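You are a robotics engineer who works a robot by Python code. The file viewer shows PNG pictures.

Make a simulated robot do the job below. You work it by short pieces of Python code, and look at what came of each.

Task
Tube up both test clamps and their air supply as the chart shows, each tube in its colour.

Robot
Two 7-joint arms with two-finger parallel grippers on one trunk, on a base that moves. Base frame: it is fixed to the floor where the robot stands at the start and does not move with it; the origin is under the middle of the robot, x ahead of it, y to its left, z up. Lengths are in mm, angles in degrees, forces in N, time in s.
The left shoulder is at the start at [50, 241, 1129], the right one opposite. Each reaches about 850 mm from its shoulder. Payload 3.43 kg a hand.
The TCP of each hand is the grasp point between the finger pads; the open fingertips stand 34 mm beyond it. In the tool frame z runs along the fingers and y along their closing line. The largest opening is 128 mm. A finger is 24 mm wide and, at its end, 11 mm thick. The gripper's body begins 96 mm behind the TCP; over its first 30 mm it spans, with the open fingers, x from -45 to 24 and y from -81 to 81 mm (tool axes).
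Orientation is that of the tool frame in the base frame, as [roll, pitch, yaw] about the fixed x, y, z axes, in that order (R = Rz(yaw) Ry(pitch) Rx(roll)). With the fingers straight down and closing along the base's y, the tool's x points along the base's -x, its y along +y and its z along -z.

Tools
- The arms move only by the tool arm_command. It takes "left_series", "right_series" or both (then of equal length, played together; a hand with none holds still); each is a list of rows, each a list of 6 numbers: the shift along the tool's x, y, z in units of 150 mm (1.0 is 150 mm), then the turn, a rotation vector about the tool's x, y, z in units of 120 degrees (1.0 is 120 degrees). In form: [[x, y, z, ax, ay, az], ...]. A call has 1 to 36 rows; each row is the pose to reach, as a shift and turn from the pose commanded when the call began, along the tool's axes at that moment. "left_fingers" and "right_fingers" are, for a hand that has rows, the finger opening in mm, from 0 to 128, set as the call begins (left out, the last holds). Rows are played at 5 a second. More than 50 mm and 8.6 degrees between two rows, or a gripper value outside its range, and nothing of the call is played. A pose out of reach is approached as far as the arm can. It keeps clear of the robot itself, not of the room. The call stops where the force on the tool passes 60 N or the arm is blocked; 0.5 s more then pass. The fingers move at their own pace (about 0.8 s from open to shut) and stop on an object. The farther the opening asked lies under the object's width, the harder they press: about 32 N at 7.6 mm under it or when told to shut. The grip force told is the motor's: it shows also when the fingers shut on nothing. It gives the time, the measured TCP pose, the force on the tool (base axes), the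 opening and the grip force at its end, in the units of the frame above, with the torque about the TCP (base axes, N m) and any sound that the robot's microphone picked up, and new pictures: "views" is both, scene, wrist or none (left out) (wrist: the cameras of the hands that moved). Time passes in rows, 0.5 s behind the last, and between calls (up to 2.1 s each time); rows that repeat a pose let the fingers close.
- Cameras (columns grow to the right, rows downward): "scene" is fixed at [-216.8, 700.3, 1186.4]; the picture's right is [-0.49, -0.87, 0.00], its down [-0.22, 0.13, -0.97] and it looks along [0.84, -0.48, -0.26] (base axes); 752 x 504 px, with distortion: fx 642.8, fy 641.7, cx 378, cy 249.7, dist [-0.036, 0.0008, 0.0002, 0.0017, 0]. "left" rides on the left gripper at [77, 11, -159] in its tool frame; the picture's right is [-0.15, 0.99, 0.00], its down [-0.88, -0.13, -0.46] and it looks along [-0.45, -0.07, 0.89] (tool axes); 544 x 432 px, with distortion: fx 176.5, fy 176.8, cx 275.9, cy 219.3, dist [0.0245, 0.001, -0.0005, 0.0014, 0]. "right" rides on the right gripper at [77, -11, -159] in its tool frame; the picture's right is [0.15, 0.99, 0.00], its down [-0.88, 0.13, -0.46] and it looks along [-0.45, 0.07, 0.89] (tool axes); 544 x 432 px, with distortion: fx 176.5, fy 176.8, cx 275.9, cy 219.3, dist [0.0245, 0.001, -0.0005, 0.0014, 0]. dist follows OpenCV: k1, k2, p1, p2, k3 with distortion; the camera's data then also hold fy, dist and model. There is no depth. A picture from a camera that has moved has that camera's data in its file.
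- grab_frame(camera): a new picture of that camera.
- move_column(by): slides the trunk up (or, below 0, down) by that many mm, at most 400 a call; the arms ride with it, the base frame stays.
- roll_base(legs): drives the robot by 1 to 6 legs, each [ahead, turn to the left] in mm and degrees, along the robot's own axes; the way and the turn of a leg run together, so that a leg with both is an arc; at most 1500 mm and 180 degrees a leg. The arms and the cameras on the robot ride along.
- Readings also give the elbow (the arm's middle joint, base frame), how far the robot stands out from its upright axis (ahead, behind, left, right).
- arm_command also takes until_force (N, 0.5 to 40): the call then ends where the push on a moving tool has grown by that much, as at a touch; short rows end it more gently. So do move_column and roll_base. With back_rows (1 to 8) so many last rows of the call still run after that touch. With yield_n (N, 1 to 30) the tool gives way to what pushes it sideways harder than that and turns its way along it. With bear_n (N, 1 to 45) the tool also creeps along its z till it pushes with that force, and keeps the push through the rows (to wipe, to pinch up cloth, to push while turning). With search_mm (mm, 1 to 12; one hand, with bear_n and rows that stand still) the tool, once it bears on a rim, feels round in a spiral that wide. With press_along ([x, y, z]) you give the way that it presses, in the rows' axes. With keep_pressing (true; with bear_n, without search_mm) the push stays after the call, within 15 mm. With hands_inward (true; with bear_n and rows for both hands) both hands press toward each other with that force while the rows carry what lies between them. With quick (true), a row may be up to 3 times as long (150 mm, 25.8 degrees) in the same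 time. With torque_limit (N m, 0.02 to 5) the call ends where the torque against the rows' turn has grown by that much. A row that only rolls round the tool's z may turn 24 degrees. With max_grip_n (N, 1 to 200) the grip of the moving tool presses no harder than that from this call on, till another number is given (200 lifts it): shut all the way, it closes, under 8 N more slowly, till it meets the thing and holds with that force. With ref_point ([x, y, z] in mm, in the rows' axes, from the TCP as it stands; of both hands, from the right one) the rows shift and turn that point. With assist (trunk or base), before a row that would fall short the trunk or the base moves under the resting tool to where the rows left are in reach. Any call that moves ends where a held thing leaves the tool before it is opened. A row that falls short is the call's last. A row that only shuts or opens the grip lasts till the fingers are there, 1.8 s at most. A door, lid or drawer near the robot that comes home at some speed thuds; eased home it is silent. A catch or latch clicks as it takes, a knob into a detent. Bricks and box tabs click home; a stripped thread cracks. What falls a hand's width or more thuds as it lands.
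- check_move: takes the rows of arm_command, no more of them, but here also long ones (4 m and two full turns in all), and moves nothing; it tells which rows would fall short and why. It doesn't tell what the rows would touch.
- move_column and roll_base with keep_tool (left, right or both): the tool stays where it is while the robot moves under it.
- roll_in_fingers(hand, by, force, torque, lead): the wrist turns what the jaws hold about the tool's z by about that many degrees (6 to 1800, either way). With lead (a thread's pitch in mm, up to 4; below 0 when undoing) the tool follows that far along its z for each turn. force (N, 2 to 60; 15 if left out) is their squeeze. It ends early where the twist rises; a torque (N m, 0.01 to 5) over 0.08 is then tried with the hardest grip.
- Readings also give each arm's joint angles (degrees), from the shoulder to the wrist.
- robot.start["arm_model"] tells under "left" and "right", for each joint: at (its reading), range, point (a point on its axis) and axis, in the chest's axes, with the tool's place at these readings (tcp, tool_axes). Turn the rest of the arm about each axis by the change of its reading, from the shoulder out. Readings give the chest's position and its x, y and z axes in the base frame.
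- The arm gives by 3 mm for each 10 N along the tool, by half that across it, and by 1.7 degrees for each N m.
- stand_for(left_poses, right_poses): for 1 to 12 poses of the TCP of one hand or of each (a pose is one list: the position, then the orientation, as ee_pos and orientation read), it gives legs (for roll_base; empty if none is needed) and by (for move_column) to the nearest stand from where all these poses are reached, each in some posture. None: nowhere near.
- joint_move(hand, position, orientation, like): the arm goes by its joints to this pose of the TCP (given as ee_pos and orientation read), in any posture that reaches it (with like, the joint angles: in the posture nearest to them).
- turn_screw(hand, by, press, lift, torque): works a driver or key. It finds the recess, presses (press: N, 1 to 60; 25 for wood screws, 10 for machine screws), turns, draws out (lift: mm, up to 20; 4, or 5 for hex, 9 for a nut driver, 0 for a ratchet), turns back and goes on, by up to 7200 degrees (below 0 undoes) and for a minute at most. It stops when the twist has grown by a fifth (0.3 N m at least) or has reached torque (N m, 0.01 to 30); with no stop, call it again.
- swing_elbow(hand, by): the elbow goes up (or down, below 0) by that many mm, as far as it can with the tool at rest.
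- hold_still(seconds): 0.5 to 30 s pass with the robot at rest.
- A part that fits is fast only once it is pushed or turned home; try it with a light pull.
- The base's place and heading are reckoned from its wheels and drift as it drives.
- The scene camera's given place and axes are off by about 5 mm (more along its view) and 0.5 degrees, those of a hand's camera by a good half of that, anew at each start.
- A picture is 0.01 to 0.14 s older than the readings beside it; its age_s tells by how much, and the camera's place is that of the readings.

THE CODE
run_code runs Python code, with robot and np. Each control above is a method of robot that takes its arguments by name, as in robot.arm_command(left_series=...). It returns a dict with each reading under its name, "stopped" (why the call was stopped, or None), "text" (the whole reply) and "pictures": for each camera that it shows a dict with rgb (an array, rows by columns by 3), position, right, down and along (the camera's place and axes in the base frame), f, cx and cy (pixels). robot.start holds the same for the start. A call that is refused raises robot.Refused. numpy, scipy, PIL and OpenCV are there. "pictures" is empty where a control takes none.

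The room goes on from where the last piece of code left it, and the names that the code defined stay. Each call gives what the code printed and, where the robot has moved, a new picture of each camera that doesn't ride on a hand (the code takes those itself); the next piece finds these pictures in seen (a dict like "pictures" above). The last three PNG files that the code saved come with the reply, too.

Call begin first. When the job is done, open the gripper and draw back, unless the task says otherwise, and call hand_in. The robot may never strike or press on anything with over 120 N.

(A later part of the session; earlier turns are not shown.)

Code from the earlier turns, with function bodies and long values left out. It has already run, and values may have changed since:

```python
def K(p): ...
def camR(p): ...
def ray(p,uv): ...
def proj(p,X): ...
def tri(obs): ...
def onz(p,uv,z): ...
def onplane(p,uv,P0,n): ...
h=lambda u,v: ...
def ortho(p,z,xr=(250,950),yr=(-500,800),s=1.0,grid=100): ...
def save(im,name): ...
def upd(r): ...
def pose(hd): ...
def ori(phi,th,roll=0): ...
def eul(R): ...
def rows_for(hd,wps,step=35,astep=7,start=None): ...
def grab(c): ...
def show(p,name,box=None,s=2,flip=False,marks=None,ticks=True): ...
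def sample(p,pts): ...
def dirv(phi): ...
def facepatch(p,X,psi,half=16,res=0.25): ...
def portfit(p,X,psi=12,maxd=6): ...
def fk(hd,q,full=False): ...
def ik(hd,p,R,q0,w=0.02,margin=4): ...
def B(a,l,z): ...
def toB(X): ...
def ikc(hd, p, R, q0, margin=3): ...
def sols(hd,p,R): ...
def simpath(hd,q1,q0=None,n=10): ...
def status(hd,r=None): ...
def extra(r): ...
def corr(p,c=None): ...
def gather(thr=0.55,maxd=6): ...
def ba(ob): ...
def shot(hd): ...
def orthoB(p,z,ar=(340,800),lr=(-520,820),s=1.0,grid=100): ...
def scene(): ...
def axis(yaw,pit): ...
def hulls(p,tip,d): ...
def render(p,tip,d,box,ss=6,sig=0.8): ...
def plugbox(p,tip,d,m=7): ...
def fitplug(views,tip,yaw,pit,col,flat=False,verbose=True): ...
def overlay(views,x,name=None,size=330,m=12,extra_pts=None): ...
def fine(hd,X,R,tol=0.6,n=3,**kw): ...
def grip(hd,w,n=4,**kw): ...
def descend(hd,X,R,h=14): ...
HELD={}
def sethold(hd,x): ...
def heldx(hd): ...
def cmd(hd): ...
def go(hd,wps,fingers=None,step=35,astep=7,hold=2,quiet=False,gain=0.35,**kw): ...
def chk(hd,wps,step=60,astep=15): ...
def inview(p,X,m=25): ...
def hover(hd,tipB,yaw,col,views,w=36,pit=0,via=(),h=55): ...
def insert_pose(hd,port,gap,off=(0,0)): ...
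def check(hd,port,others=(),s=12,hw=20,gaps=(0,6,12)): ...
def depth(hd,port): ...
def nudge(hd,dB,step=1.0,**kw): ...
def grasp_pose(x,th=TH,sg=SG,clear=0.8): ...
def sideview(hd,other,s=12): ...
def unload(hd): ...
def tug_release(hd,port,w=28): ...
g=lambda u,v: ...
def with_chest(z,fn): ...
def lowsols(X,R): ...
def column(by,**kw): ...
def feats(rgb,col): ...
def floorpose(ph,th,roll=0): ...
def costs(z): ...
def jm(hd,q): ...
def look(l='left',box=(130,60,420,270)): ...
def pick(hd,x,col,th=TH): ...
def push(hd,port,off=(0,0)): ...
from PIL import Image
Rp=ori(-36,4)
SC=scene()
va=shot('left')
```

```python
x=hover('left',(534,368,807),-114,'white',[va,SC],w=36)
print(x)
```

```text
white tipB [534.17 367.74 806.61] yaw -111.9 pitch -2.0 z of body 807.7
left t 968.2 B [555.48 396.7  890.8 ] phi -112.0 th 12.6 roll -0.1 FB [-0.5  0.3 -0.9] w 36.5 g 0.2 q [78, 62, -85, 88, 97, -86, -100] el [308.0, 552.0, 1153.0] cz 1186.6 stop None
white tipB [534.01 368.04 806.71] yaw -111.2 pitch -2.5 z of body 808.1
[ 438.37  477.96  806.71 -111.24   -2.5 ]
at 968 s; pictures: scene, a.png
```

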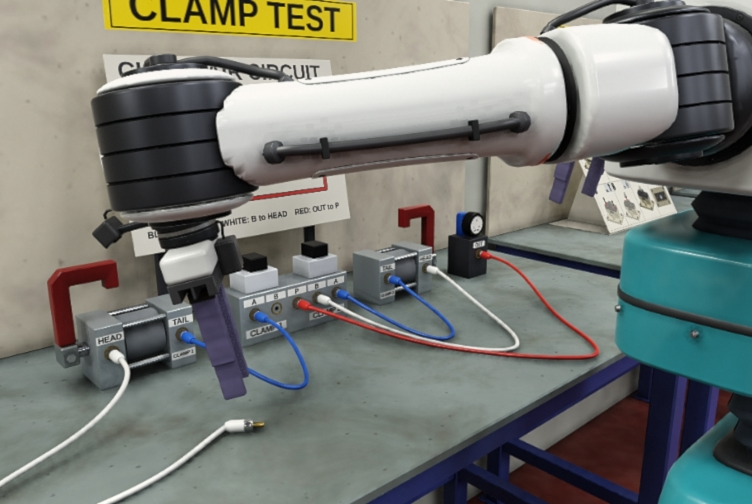

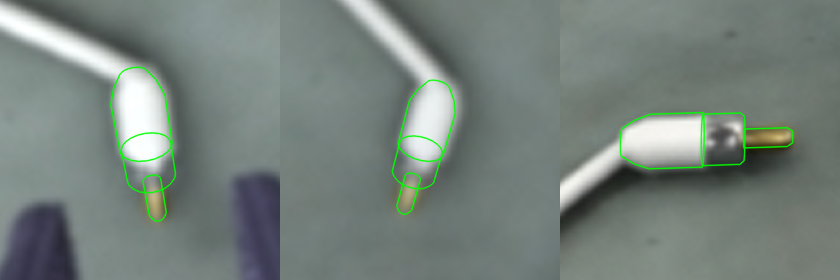

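```python
x[4]=0; x[2]=806.8
r=pick('left',x,'white')
print(HELD)
SC=scene()
X,R=pose('left')
va=shot('left')
Image.fromarray(va['rgb']).resize((1088,864),Image.LANCZOS).save('b.png')
```

```text
left t 970.9 B [555.15 400.16 836.  ] phi -111.1 th 15.0 roll 0.0 FB [-0.5  0.2  1.5] w 36.5 g 0.1 q [77, 61, -93, 83, 100, -78, -104] el [316.0, 548.0, 1146.0] cz 1185.3 stop None
left t 972.5 B [555.15 400.16 836.2 ] phi -111.1 th 15.0 roll 0.0 FB [-0.3  0.4  0.7] w 13.2 g 31.9 q [77, 61, -93, 83, 100, -78, -104] el [316.0, 548.0, 1146.0] cz 1185.3 stop None
in hand: tip [-29.19   0.15  38.29] d [-0.97 -0.    0.26]
{'left': (array([-29.19,   0.  ,  38.29]), array([-0.97,  0.  ,  0.26])), 'right': (array([-29.47,   0.  ,  38.34]), array([-0.97,  0.  ,  0.26]))}
at 973 s; pictures: scene, b.png
```

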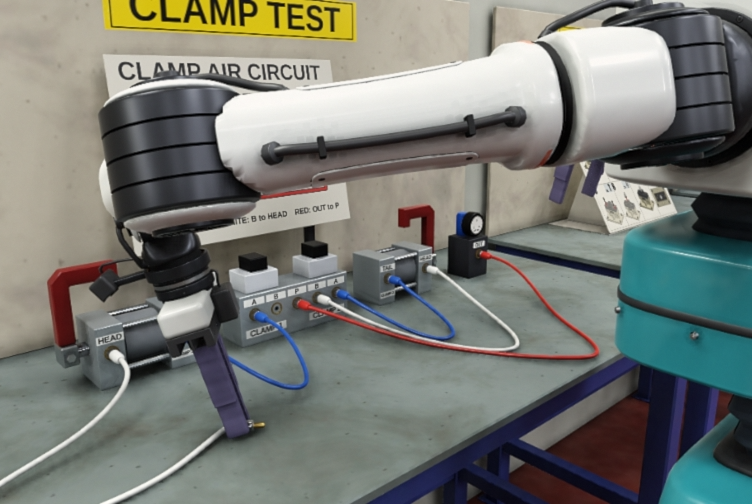

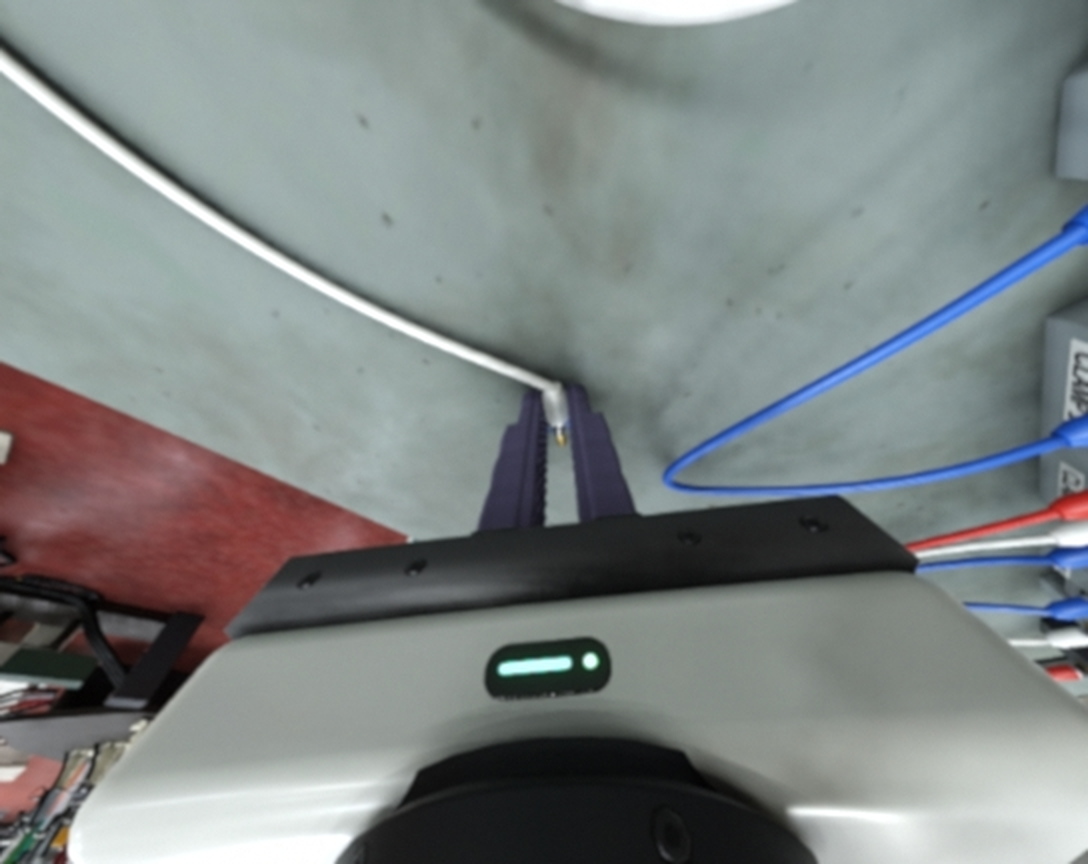

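```python
wps=[(B(545,395,865),ori(-105,15)),(B(480,320,870),ori(-85,15)),(B(470,200,875),ori(-65,15))]
print(chk('left',wps)['text'])
go('left',wps,step=14,astep=4)
SC=scene()
Image.fromarray(SC['rgb']).resize((1504,1008),Image.LANCZOS).save('a.png')
va=shot('left')
Image.fromarray(va['rgb']).resize((1088,864),Image.LANCZOS).save('b.png')
```

```text
every row is in reach
every row is in reach
left t 977.0 B [469.74 200.59 875.  ] phi -65.1 th 15.2 roll 0.0 FB [-0.9  1.6 -0.1] w 13.2 g 32.2 q [77, 56, -93, 124, 79, -68, -9] el [334.0, 533.0, 1144.0] cz 1187.2 stop None
at 977 s; pictures: scene, a.png, b.png
```

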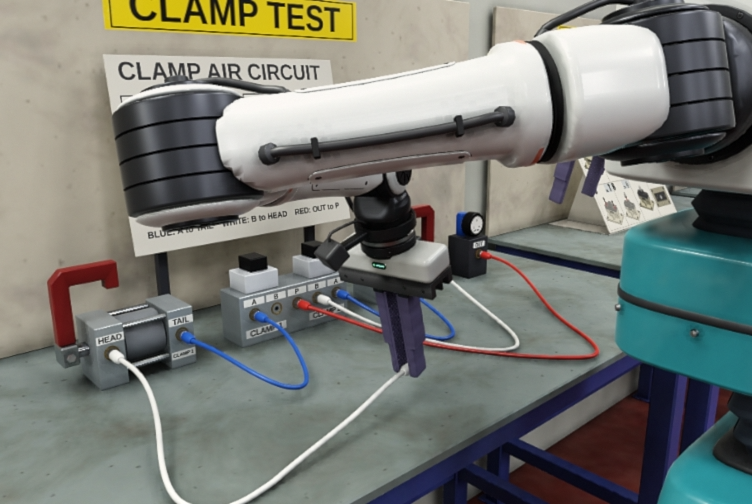

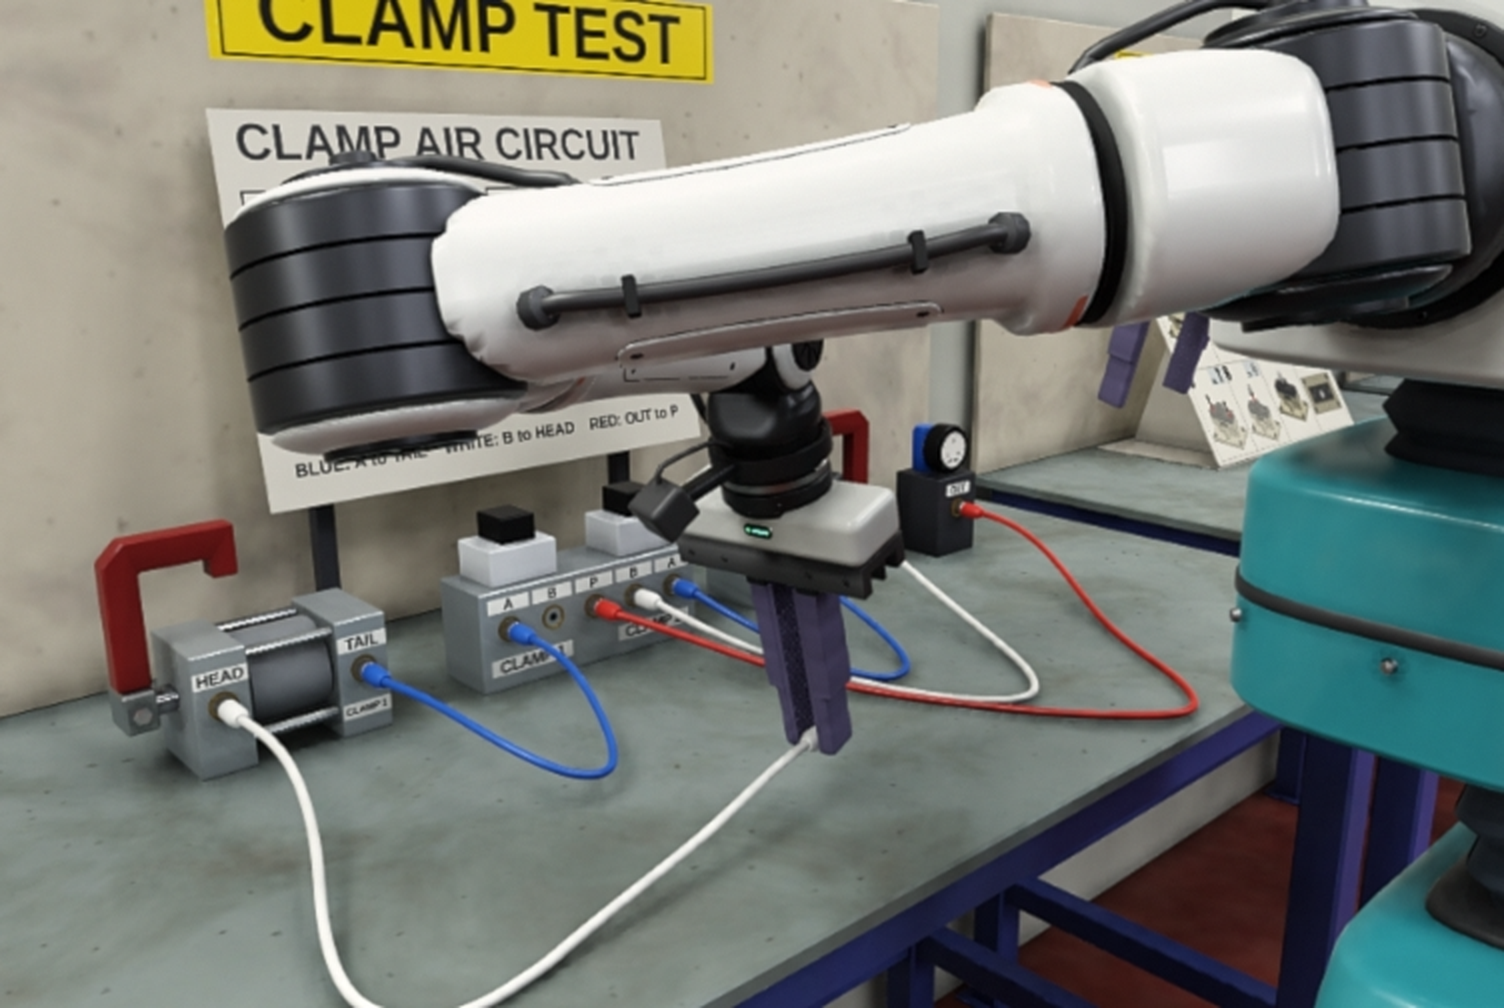

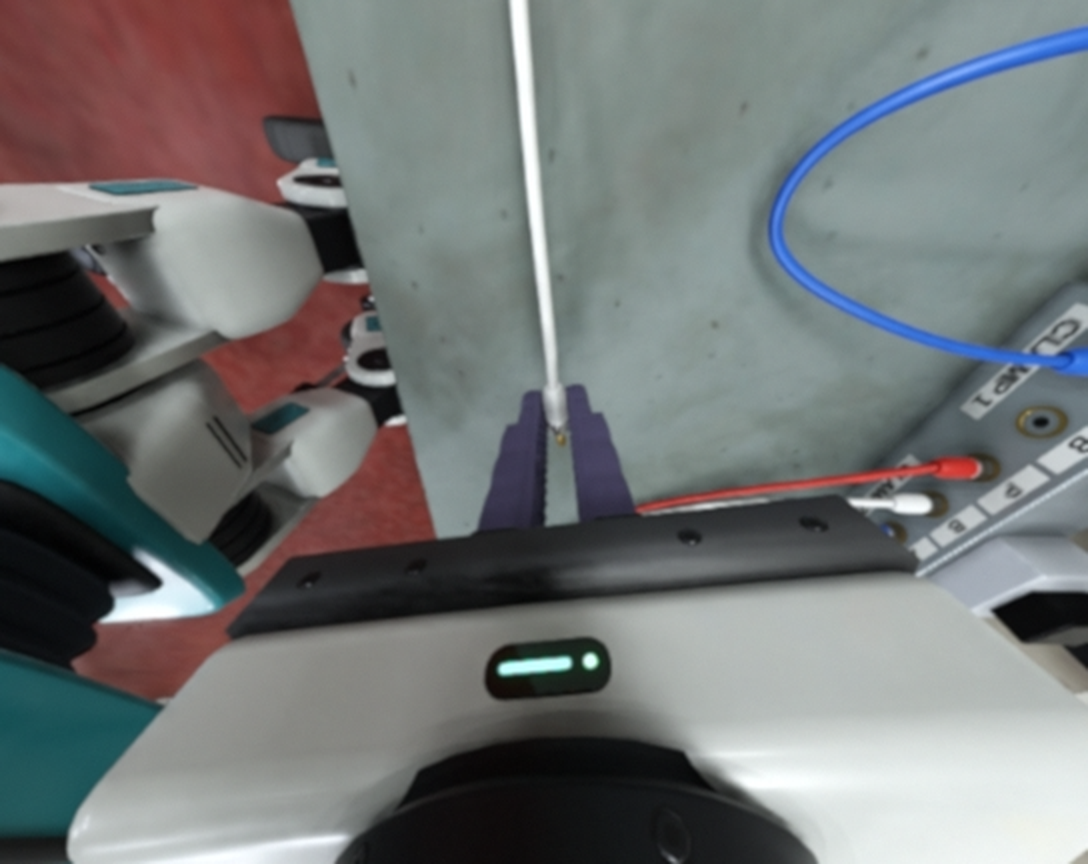

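```python
wps=[(B(490,80,880),ori(-50,15)),(B(540,70,890),ori(-25,15))]
print(chk('left',wps)['text'])
go('left',wps,step=14,astep=4)
SC=scene()
Image.fromarray(SC['rgb']).resize((1504,1008),Image.LANCZOS).save('a.png')
va=shot('left')
Image.fromarray(va['rgb']).resize((1088,864),Image.LANCZOS).save('b.png')
```

```text
every row is in reach
every row is in reach
left t 980.7 B [538.93  70.46 890.9 ] phi -24.7 th 14.9 roll -0.1 FB [-0.8  0.8 -0.6] w 13.2 g 31.6 q [78, 25, -90, 108, 68, -78, 46] el [433.0, 404.0, 1129.0] cz 1187.7 stop None
at 981 s; pictures: scene, a.png, b.png
```

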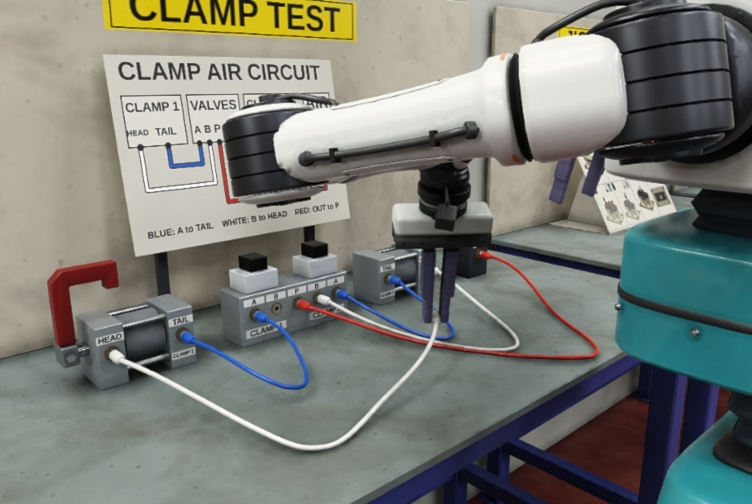

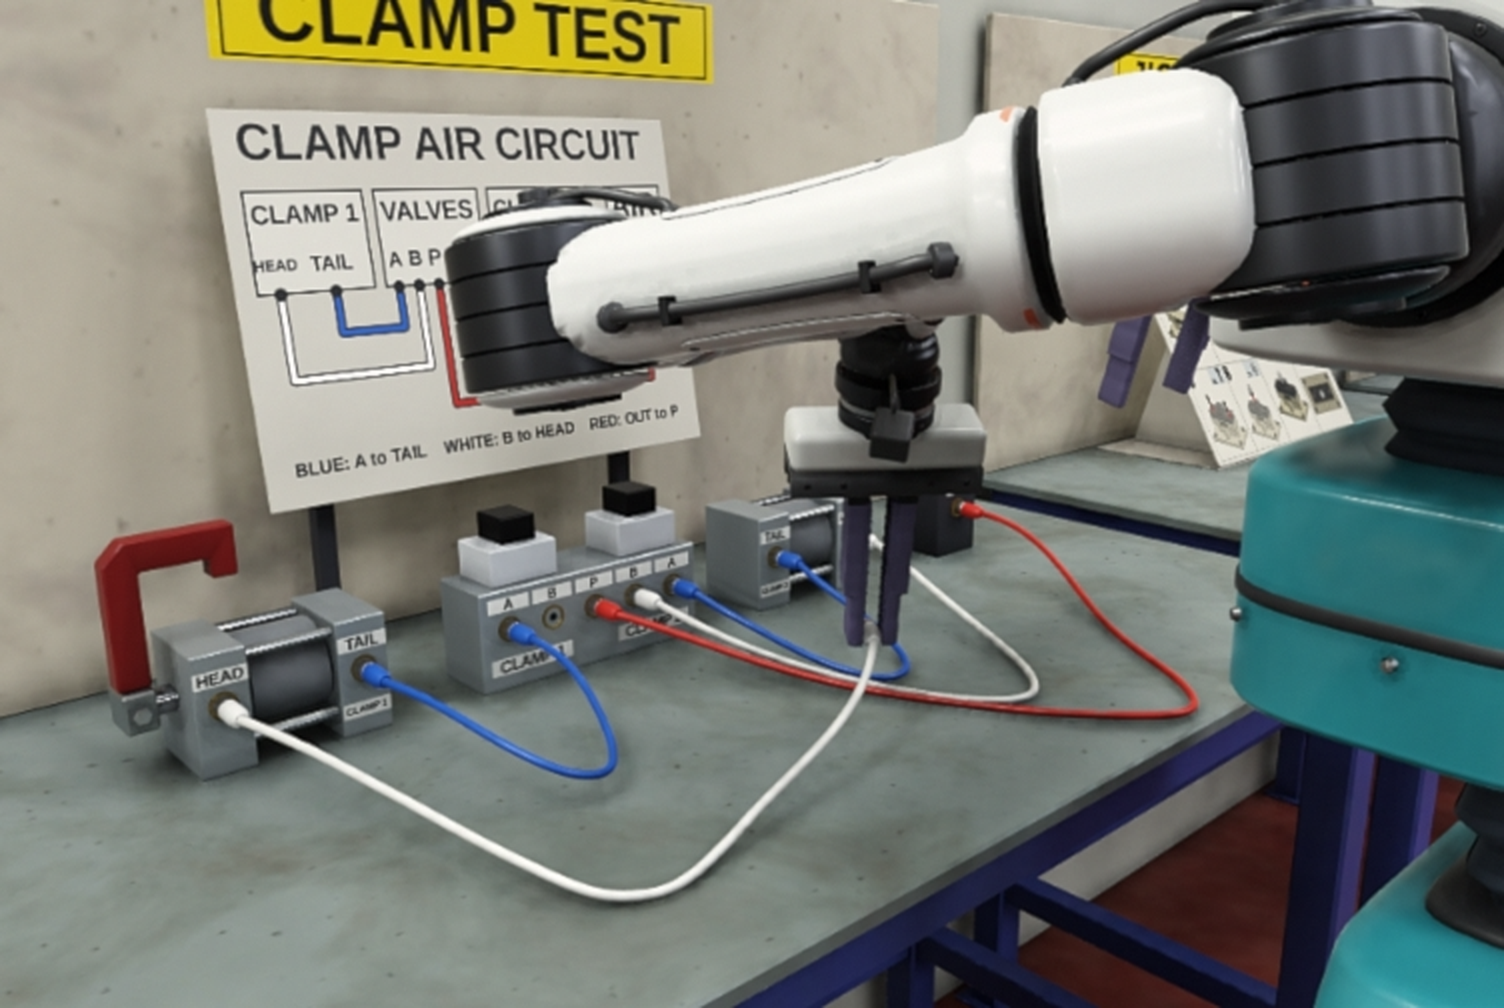

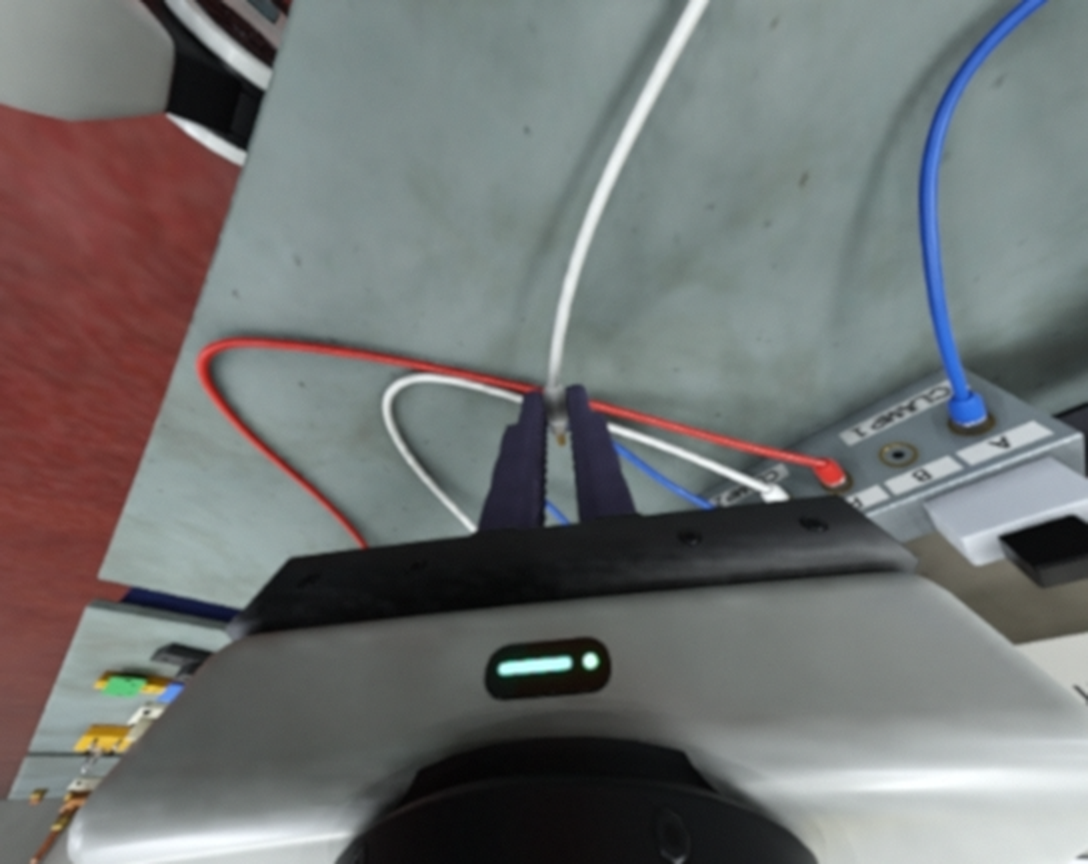

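```python
wps=[(B(470,30,890),ori(-30,15)),(B(560,130,885),ori(0,15))]
print(chk('left',wps)['text'])
go('left',wps,step=16,astep=4)
Xi,Ri=insert_pose('left','B1',25)
print(toB(Xi))
wps=[(B(630,190,882),Ri),(Xi,Ri)]
print(chk('left',wps)['text'])
go('left',wps,step=10,astep=4)
SC=scene()
Image.fromarray(SC['rgb']).resize((1504,1008),Image.LANCZOS).save('a.png')
va=shot('left')
Image.fromarray(va['rgb']).resize((1088,864),Image.LANCZOS).save('b.png')
```

```text
every row is in reach
every row is in reach
left t 984.2 B [559.21 130.76 883.7 ] phi -0.2 th 15.0 roll 0.3 FB [ 0.5 -0.4  0. ] w 13.2 g 32.0 q [77, 31, -89, 109, 64, -82, 66] el [417.0, 432.0, 1125.0] cz 1187.3 stop None
[698.77 195.86 878.73]
every row is in reach
every row is in reach
left t 988.1 B [699.67 195.33 879.4 ] phi 12.9 th 15.0 roll -0.1 FB [ 0.2  1.  -0.1] w 13.2 g 31.4 q [78, 27, -86, 76, 68, -77, 51] el [427.0, 409.0, 1128.0] cz 1188.8 stop None
at 988 s; pictures: scene, a.png, b.png
```

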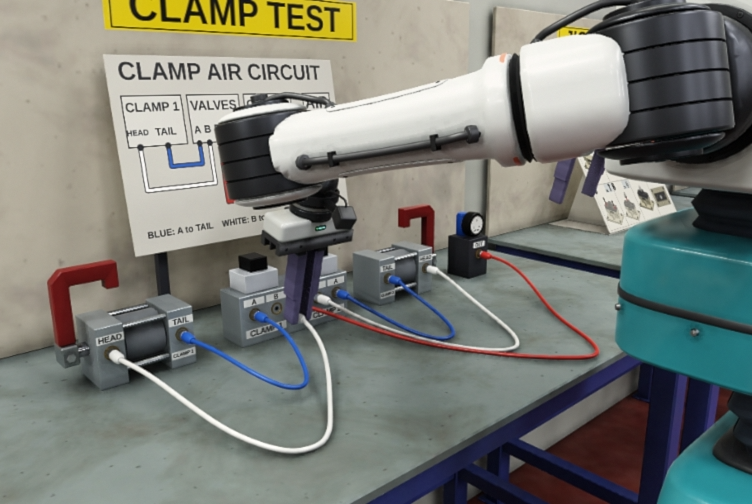

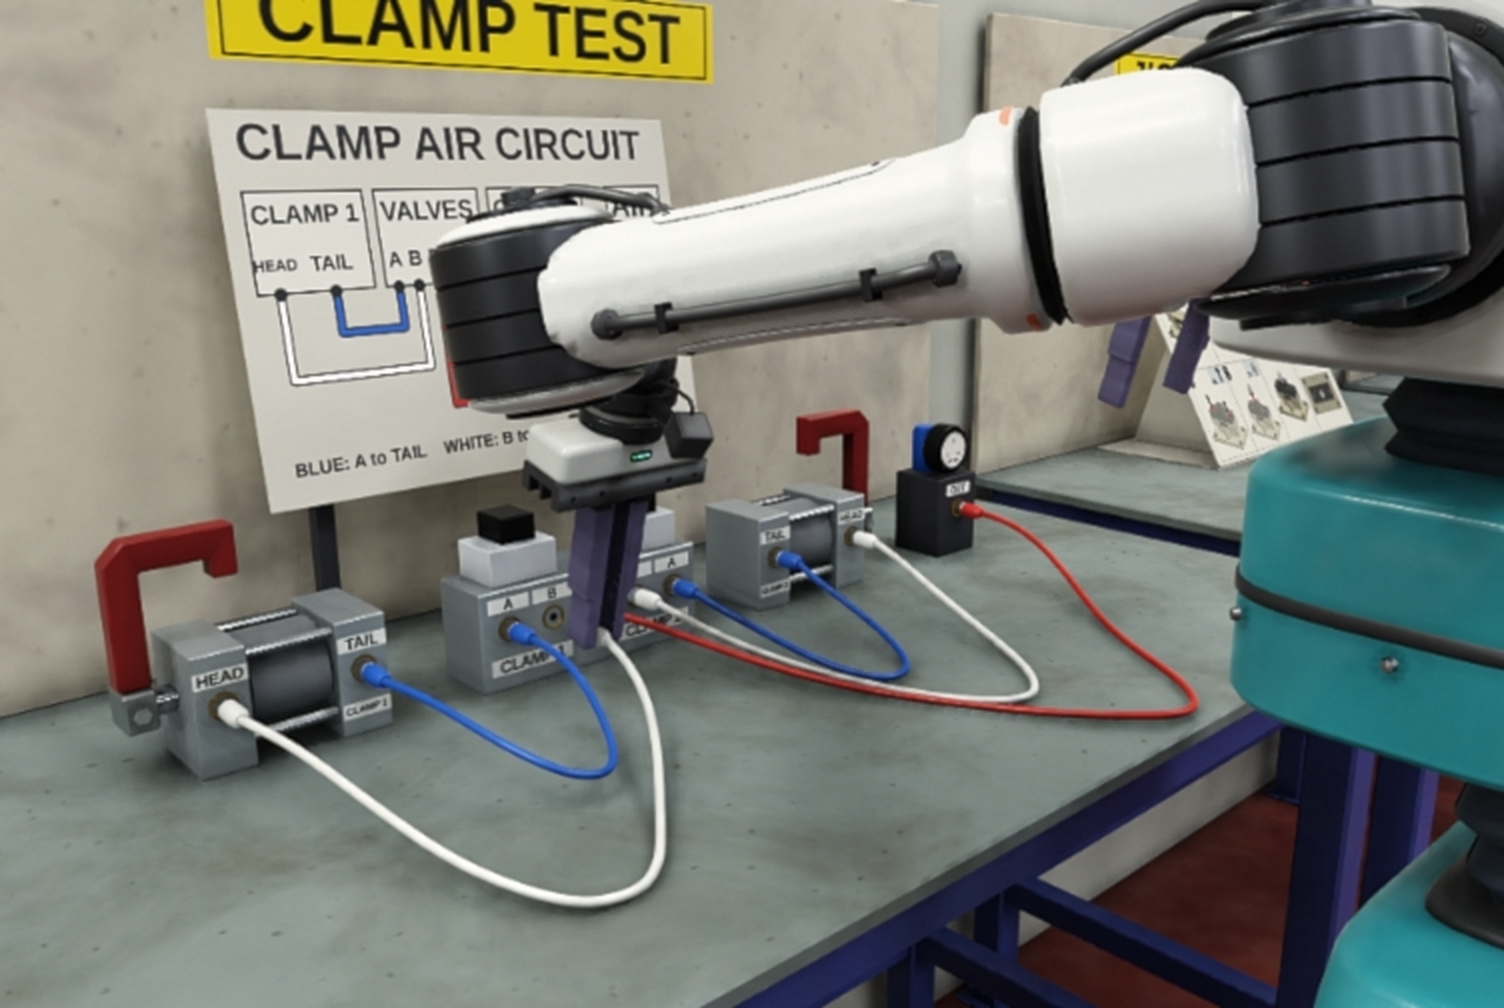

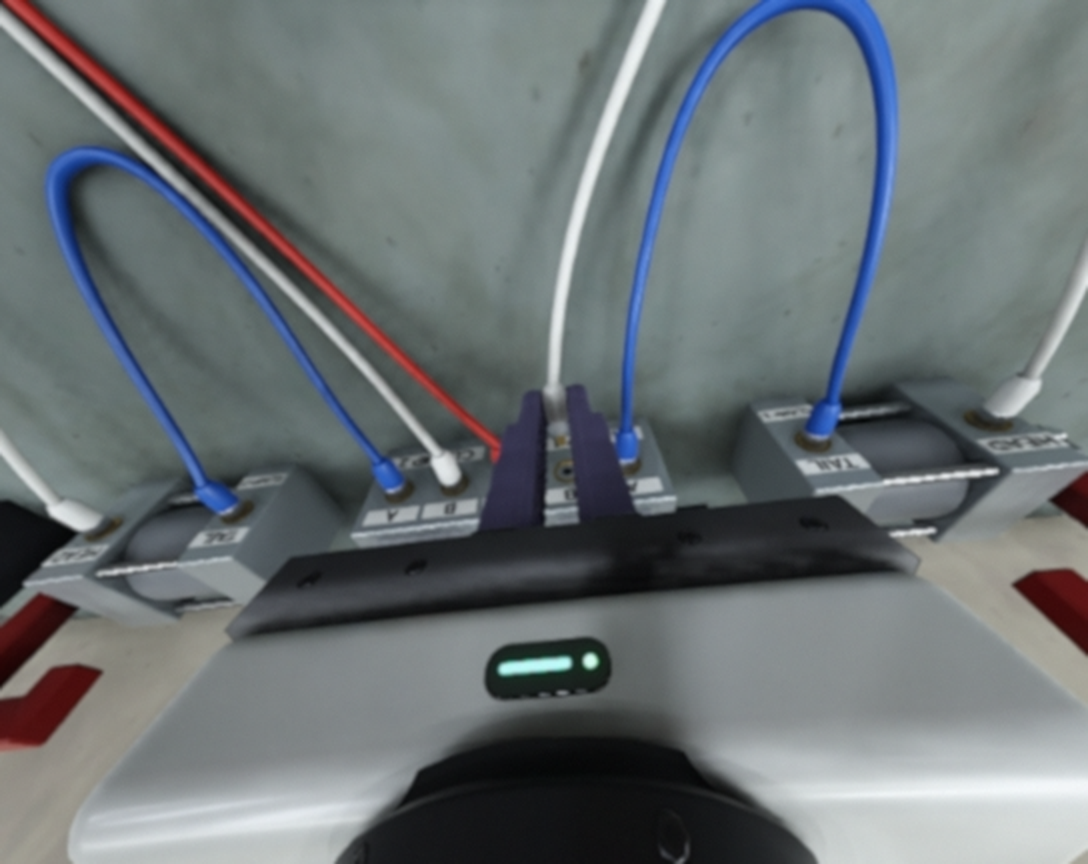

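```python
wps=[(B(580,-150,1000),ori(40,30)),(B(655,20,938),ori(67,47))]
print(chk('right',wps)['text'])
go('right',wps,fingers=100)
r=sideview('left','right')
print(r)
```

```text
every row is in reach
every row is in reach
right t 991.2 B [655.97  20.68 936.6 ] phi 67.1 th 47.2 roll 0.1 FB [ 0.1 -0.1 -0.7] w 100.0 g 0.0 q [71, 38, -81, 100, 68, -43, 9] el [389.0, -371.0, 1106.0] cz 1186.6 stop None
left pred tip, back [280.48 222.88 275.47 193.74]
right pred tip, back [286.   204.75 305.49 202.74]
({'position': array([ 521.99,  330.18, 1013.76]), 'right': array([-0.08,  1.  ,  0.04]), 'down': array([0.74, 0.04, 0.67]), 'along': array([ 0.67,  0.08, -0.74]), 'f': 176.5, 'cx': 275.9, 'cy': 219.3, 'fy': 176.8, 'dist': array([ 0.02,  0.  , -0.  ,  0.  ,  0.  ]), 'model': 'radial', 'age_s': 0.035, 'rgb': array([[[ 68,  25,  23],
        [ 99,  37,  33],
        [133,  49,  45],
        ...,
        [123, 136, 132],
        [123, 137, 132],
        [123, 136, 133]],

       [[ 68,  41,  38],
        [ 82,  38,  35],
        [108,  41,  37],
        ...,
        [123, 136, 131],
        [124, 137, 133],
        [122, 134, 131]],

       [[ 83,  70,  69],
        [ 77,  52,  51],
        [ 83,  40,  38],
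        ...,
        [122, 135, 130],
        [123, 136, 132],
        [123, 135, 131]],

       ...,

       [[163, 160, 151],
        [164, 161, 151],
        [164, 161, 152],
        ...,
        [174, 173, 161],
        [176, 174, 162],
        [177, 174, 162]],

       [[164, 161, 151],
        [165, 163, 152],
        [165, 163, 152],
        ...,
        [176, 174, 161],
        [177, 174, 162],
        [176, 173, 160]],

       [[163, 161, 152],
        [164, 162, 151],
        [166, 165, 154],
        ...,
        [176, 174, 162],
        [178, 175, 162],
        [178, 175, 160]]], shape=(432, 544, 3), dtype=uint8), 'tool': (array([638.2, 346.4, 879.2]), array([[-0.94, -0.22,  0.25],
       [-0.22,  0.97,  0.06],
       [-0.26, -0.  , -0.97]])), 'hd': 'left'}, {'position': array([576.18,   5.84, 988.24]), 'right': array([-0.95,  0.29, -0.1 ]), 'down': array([-0.01,  0.29,  0.96]), 'along': array([ 0.31,  0.91, -0.27]), 'f': 176.5, 'cx': 275.9, 'cy': 219.3, 'fy': 176.8, 'dist': array([ 0.02,  0.  , -0.  ,  0.  ,  0.  ]), 'model': 'radial', 'age_s': 0.02, 'rgb': array([[[232, 233, 232],
        [233, 233, 233],
        [234, 235, 233],
        ...,
        [136, 147, 145],
        [135, 146, 143],
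        [138, 147, 145]],

       [[231, 232, 231],
        [232, 232, 232],
        [234, 234, 233],
        ...,
        [136, 148, 145],
        [137, 148, 145],
        [136, 147, 144]],

       [[217, 219, 219],
        [232, 233, 233],
        [234, 234, 233],
        ...,
        [135, 147, 144],
        [135, 146, 143],
        [136, 147, 144]],

       ...,

       [[232, 233, 226],
        [232, 233, 226],
        [233, 233, 226],
        ...,
        [144, 146, 139],
        [142, 145, 138],
        [140, 143, 136]],

       [[234, 234, 225],
        [232, 233, 224],
        [232, 233, 225],
        ...,
        [150, 153, 146],
        [148, 151, 144],
        [146, 149, 142]],

       [[237, 236, 226],
        [234, 234, 225],
        [233, 233, 225],
        ...,
        [156, 159, 152],
        [154, 157, 149],
        [151, 154, 147]]], shape=(432, 544, 3), dtype=uint8), 'tool': (array([634.8, 166.6, 936.6]), array([[-0.27, -0.92,  0.29],
       [-0.63,  0.39,  0.68],
       [-0.73,  0.  , -0.68]])), 'hd': 'right'})
at 991 s; pictures: scene, a.png
```

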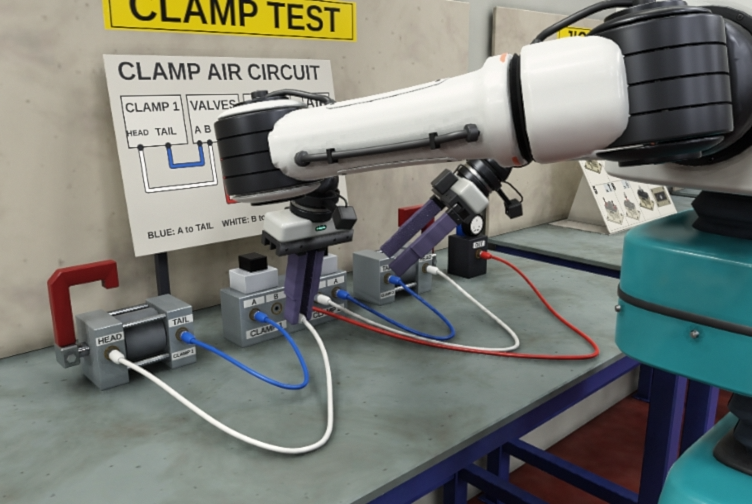

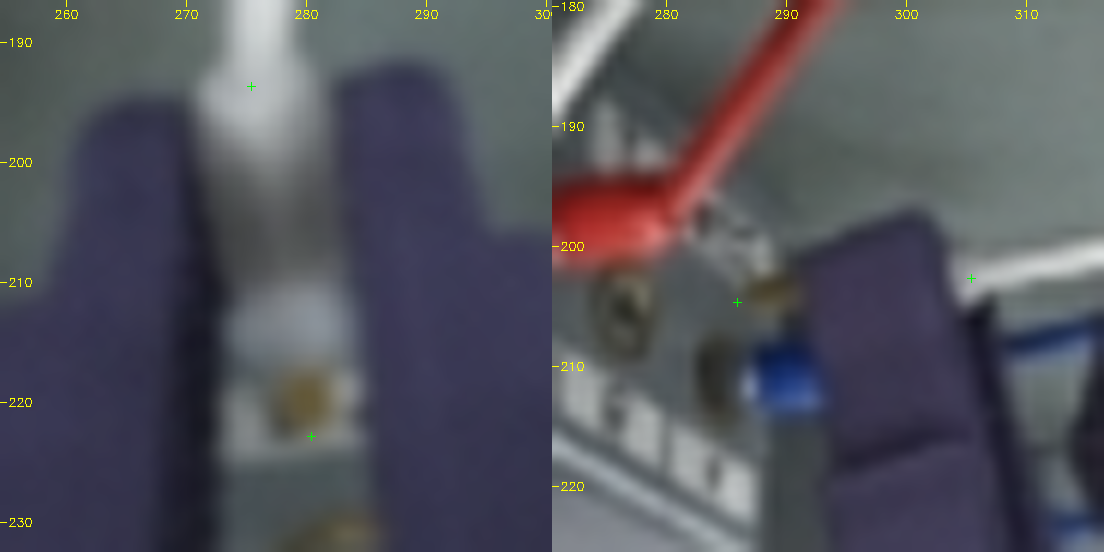

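```python
Xi,Ri=insert_pose('left','B1',9,(0.3,0.3))
go('left',[(Xi,Ri)],step=4,until_force=5)
_=check('left','B1',['right'])
```

```text
left t 992.6 B [714.13 194.89 880.4 ] phi 12.9 th 15.0 roll -0.1 FB [ 0.1 -0.3 -0.1] w 13.2 g 32.1 q [79, 25, -86, 72, 70, -76, 49] el [434.0, 402.0, 1133.0] cz 1186.6 stop None
left port seen-pred [ 0.   -0.5  -0.25] 0.3 pred tip px [280.58 223.38]
right port seen-pred [ 0.    0.   -1.25] -0.02 pred tip px [279.98 206.  ]
at 993 s; pictures: scene, a.png
```

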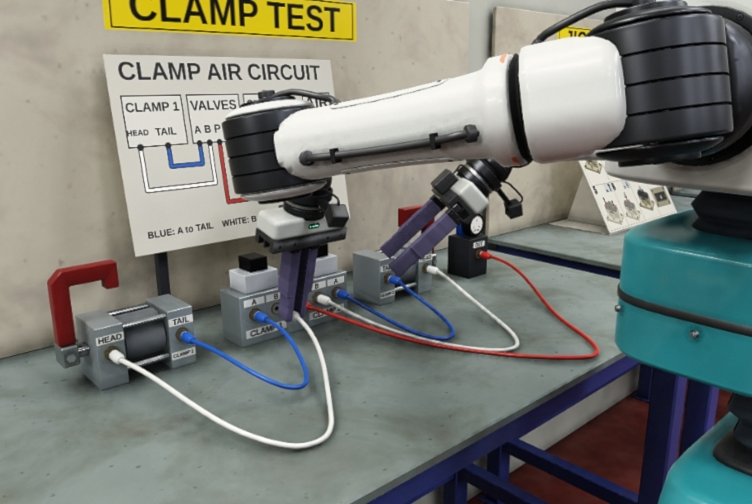

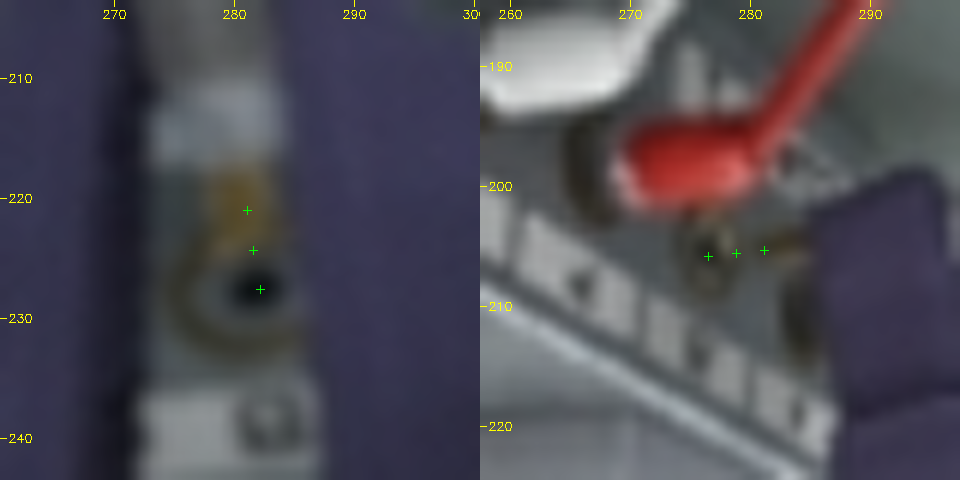

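```python
ok=push('left','B1',(0.5,0.0))
print(ok)
_=sideview('left','right')
```

```text
left t 995.4 B [728.03 196.01 880.1 ] phi 12.8 th 14.8 roll -0.0 FB [-2.8 -0.7  0. ] w 13.2 g 31.8 q [79, 23, -86, 66, 70, -75, 45] el [437.0, 389.0, 1133.0] cz 1186.6 stop None
  tip vs port (depth, left, up) [4.17 0.09 1.24]
left t 998.6 B [739.78 197.12 881.9 ] phi 13.0 th 14.2 roll -0.1 FB [-12.3   0.    2.3] w 13.2 g 31.9 q [79, 20, -85, 61, 71, -75, 42] el [441.0, 375.0, 1137.0] cz 1186.9 stop None
   >> heard: snap
  tip vs port (depth, left, up) [15.6   1.26  2.64]
True
left pred tip, back [282.4  224.03 277.62 195.02]
right pred tip, back [270.59 207.28 287.92 205.81]
at 999 s; pictures: scene, a.png
```

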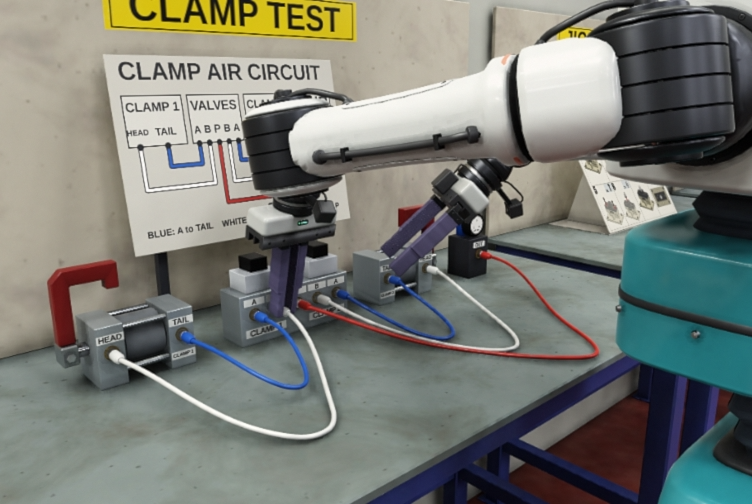

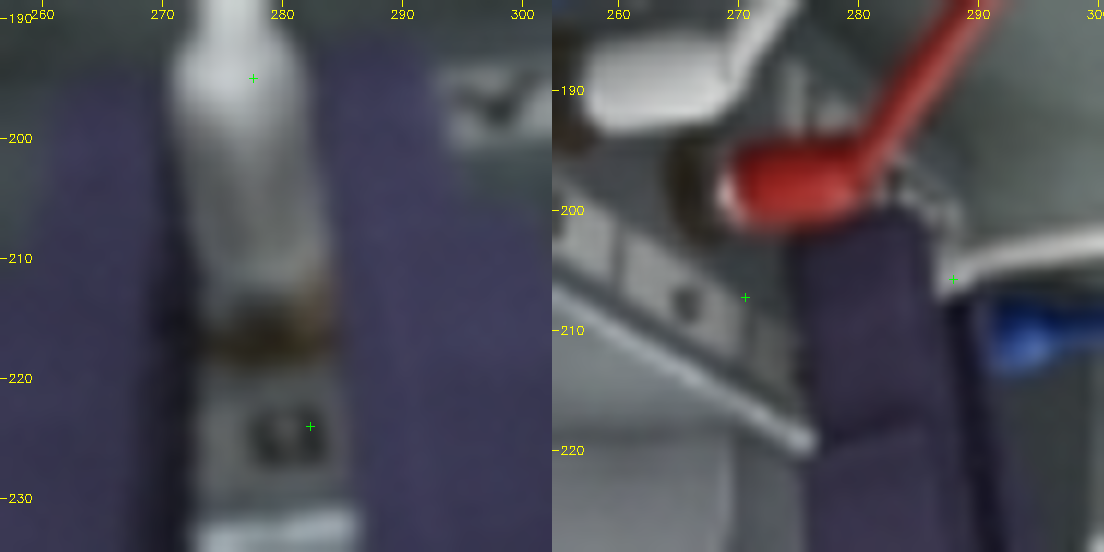

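```python
r=tug_release('left','B1',26)
print(toB(pose('left')[0]))
vr=shot('right'); va=shot('left')
Image.fromarray(vr['rgb']).resize((1088,864),Image.LANCZOS).save('b.png')
Image.fromarray(va['rgb']).resize((1088,864),Image.LANCZOS).save('a.png')
```

```text
left t 1000.1 B [739.49 197.19 881.6 ] phi 12.8 th 14.9 roll -0.3 FB [-2.  -1.4 -1.6] w 13.2 g 32.0 q [79, 21, -85, 62, 71, -75, 43] el [441.0, 383.0, 1132.0] cz 1185.1 stop None
  tip vs port (depth, left, up) [15.67  1.13  2.8 ]
left t 1001.7 B [738.19 196.46 880.1 ] phi 12.7 th 15.3 roll -0.4 FB [ 5.3 -4.8 -2.2] w 13.2 g 31.7 q [79, 22, -85, 64, 70, -74, 44] el [439.0, 384.0, 1132.0] cz 1186.4 stop None
  tip vs port (depth, left, up) [14.58  0.26  1.57]
pull force 5.262143997947245 moved -1.0911579912156473
left t 1002.8 B [738.39 196.41 880.2 ] phi 12.7 th 15.1 roll -0.3 FB [ 1.8 -1.1 -0.4] w 13.2 g 31.6 q [79, 22, -85, 63, 70, -75, 43] el [441.0, 381.0, 1134.0] cz 1186.4 stop None
left t 1004.2 B [737.84 197.15 879.1 ] phi 12.8 th 15.1 roll -0.3 FB [-0.3 -0.8  0.2] w 25.7 g 0.2 q [79, 22, -85, 63, 70, -75, 44] el [441.0, 383.0, 1135.0] cz 1187.6 stop None
left t 1006.3 B [696.42 197.3  944.6 ] phi 12.8 th 15.1 roll -0.3 FB [ 1.1 -0.4  0.3] w 25.7 g 0.1 q [84, 28, -83, 79, 72, -83, 51] el [431.0, 418.0, 1161.0] cz 1189.7 stop None
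[696.42 197.3  944.6 ]
at 1006 s; pictures: scene, b.png, a.png
```

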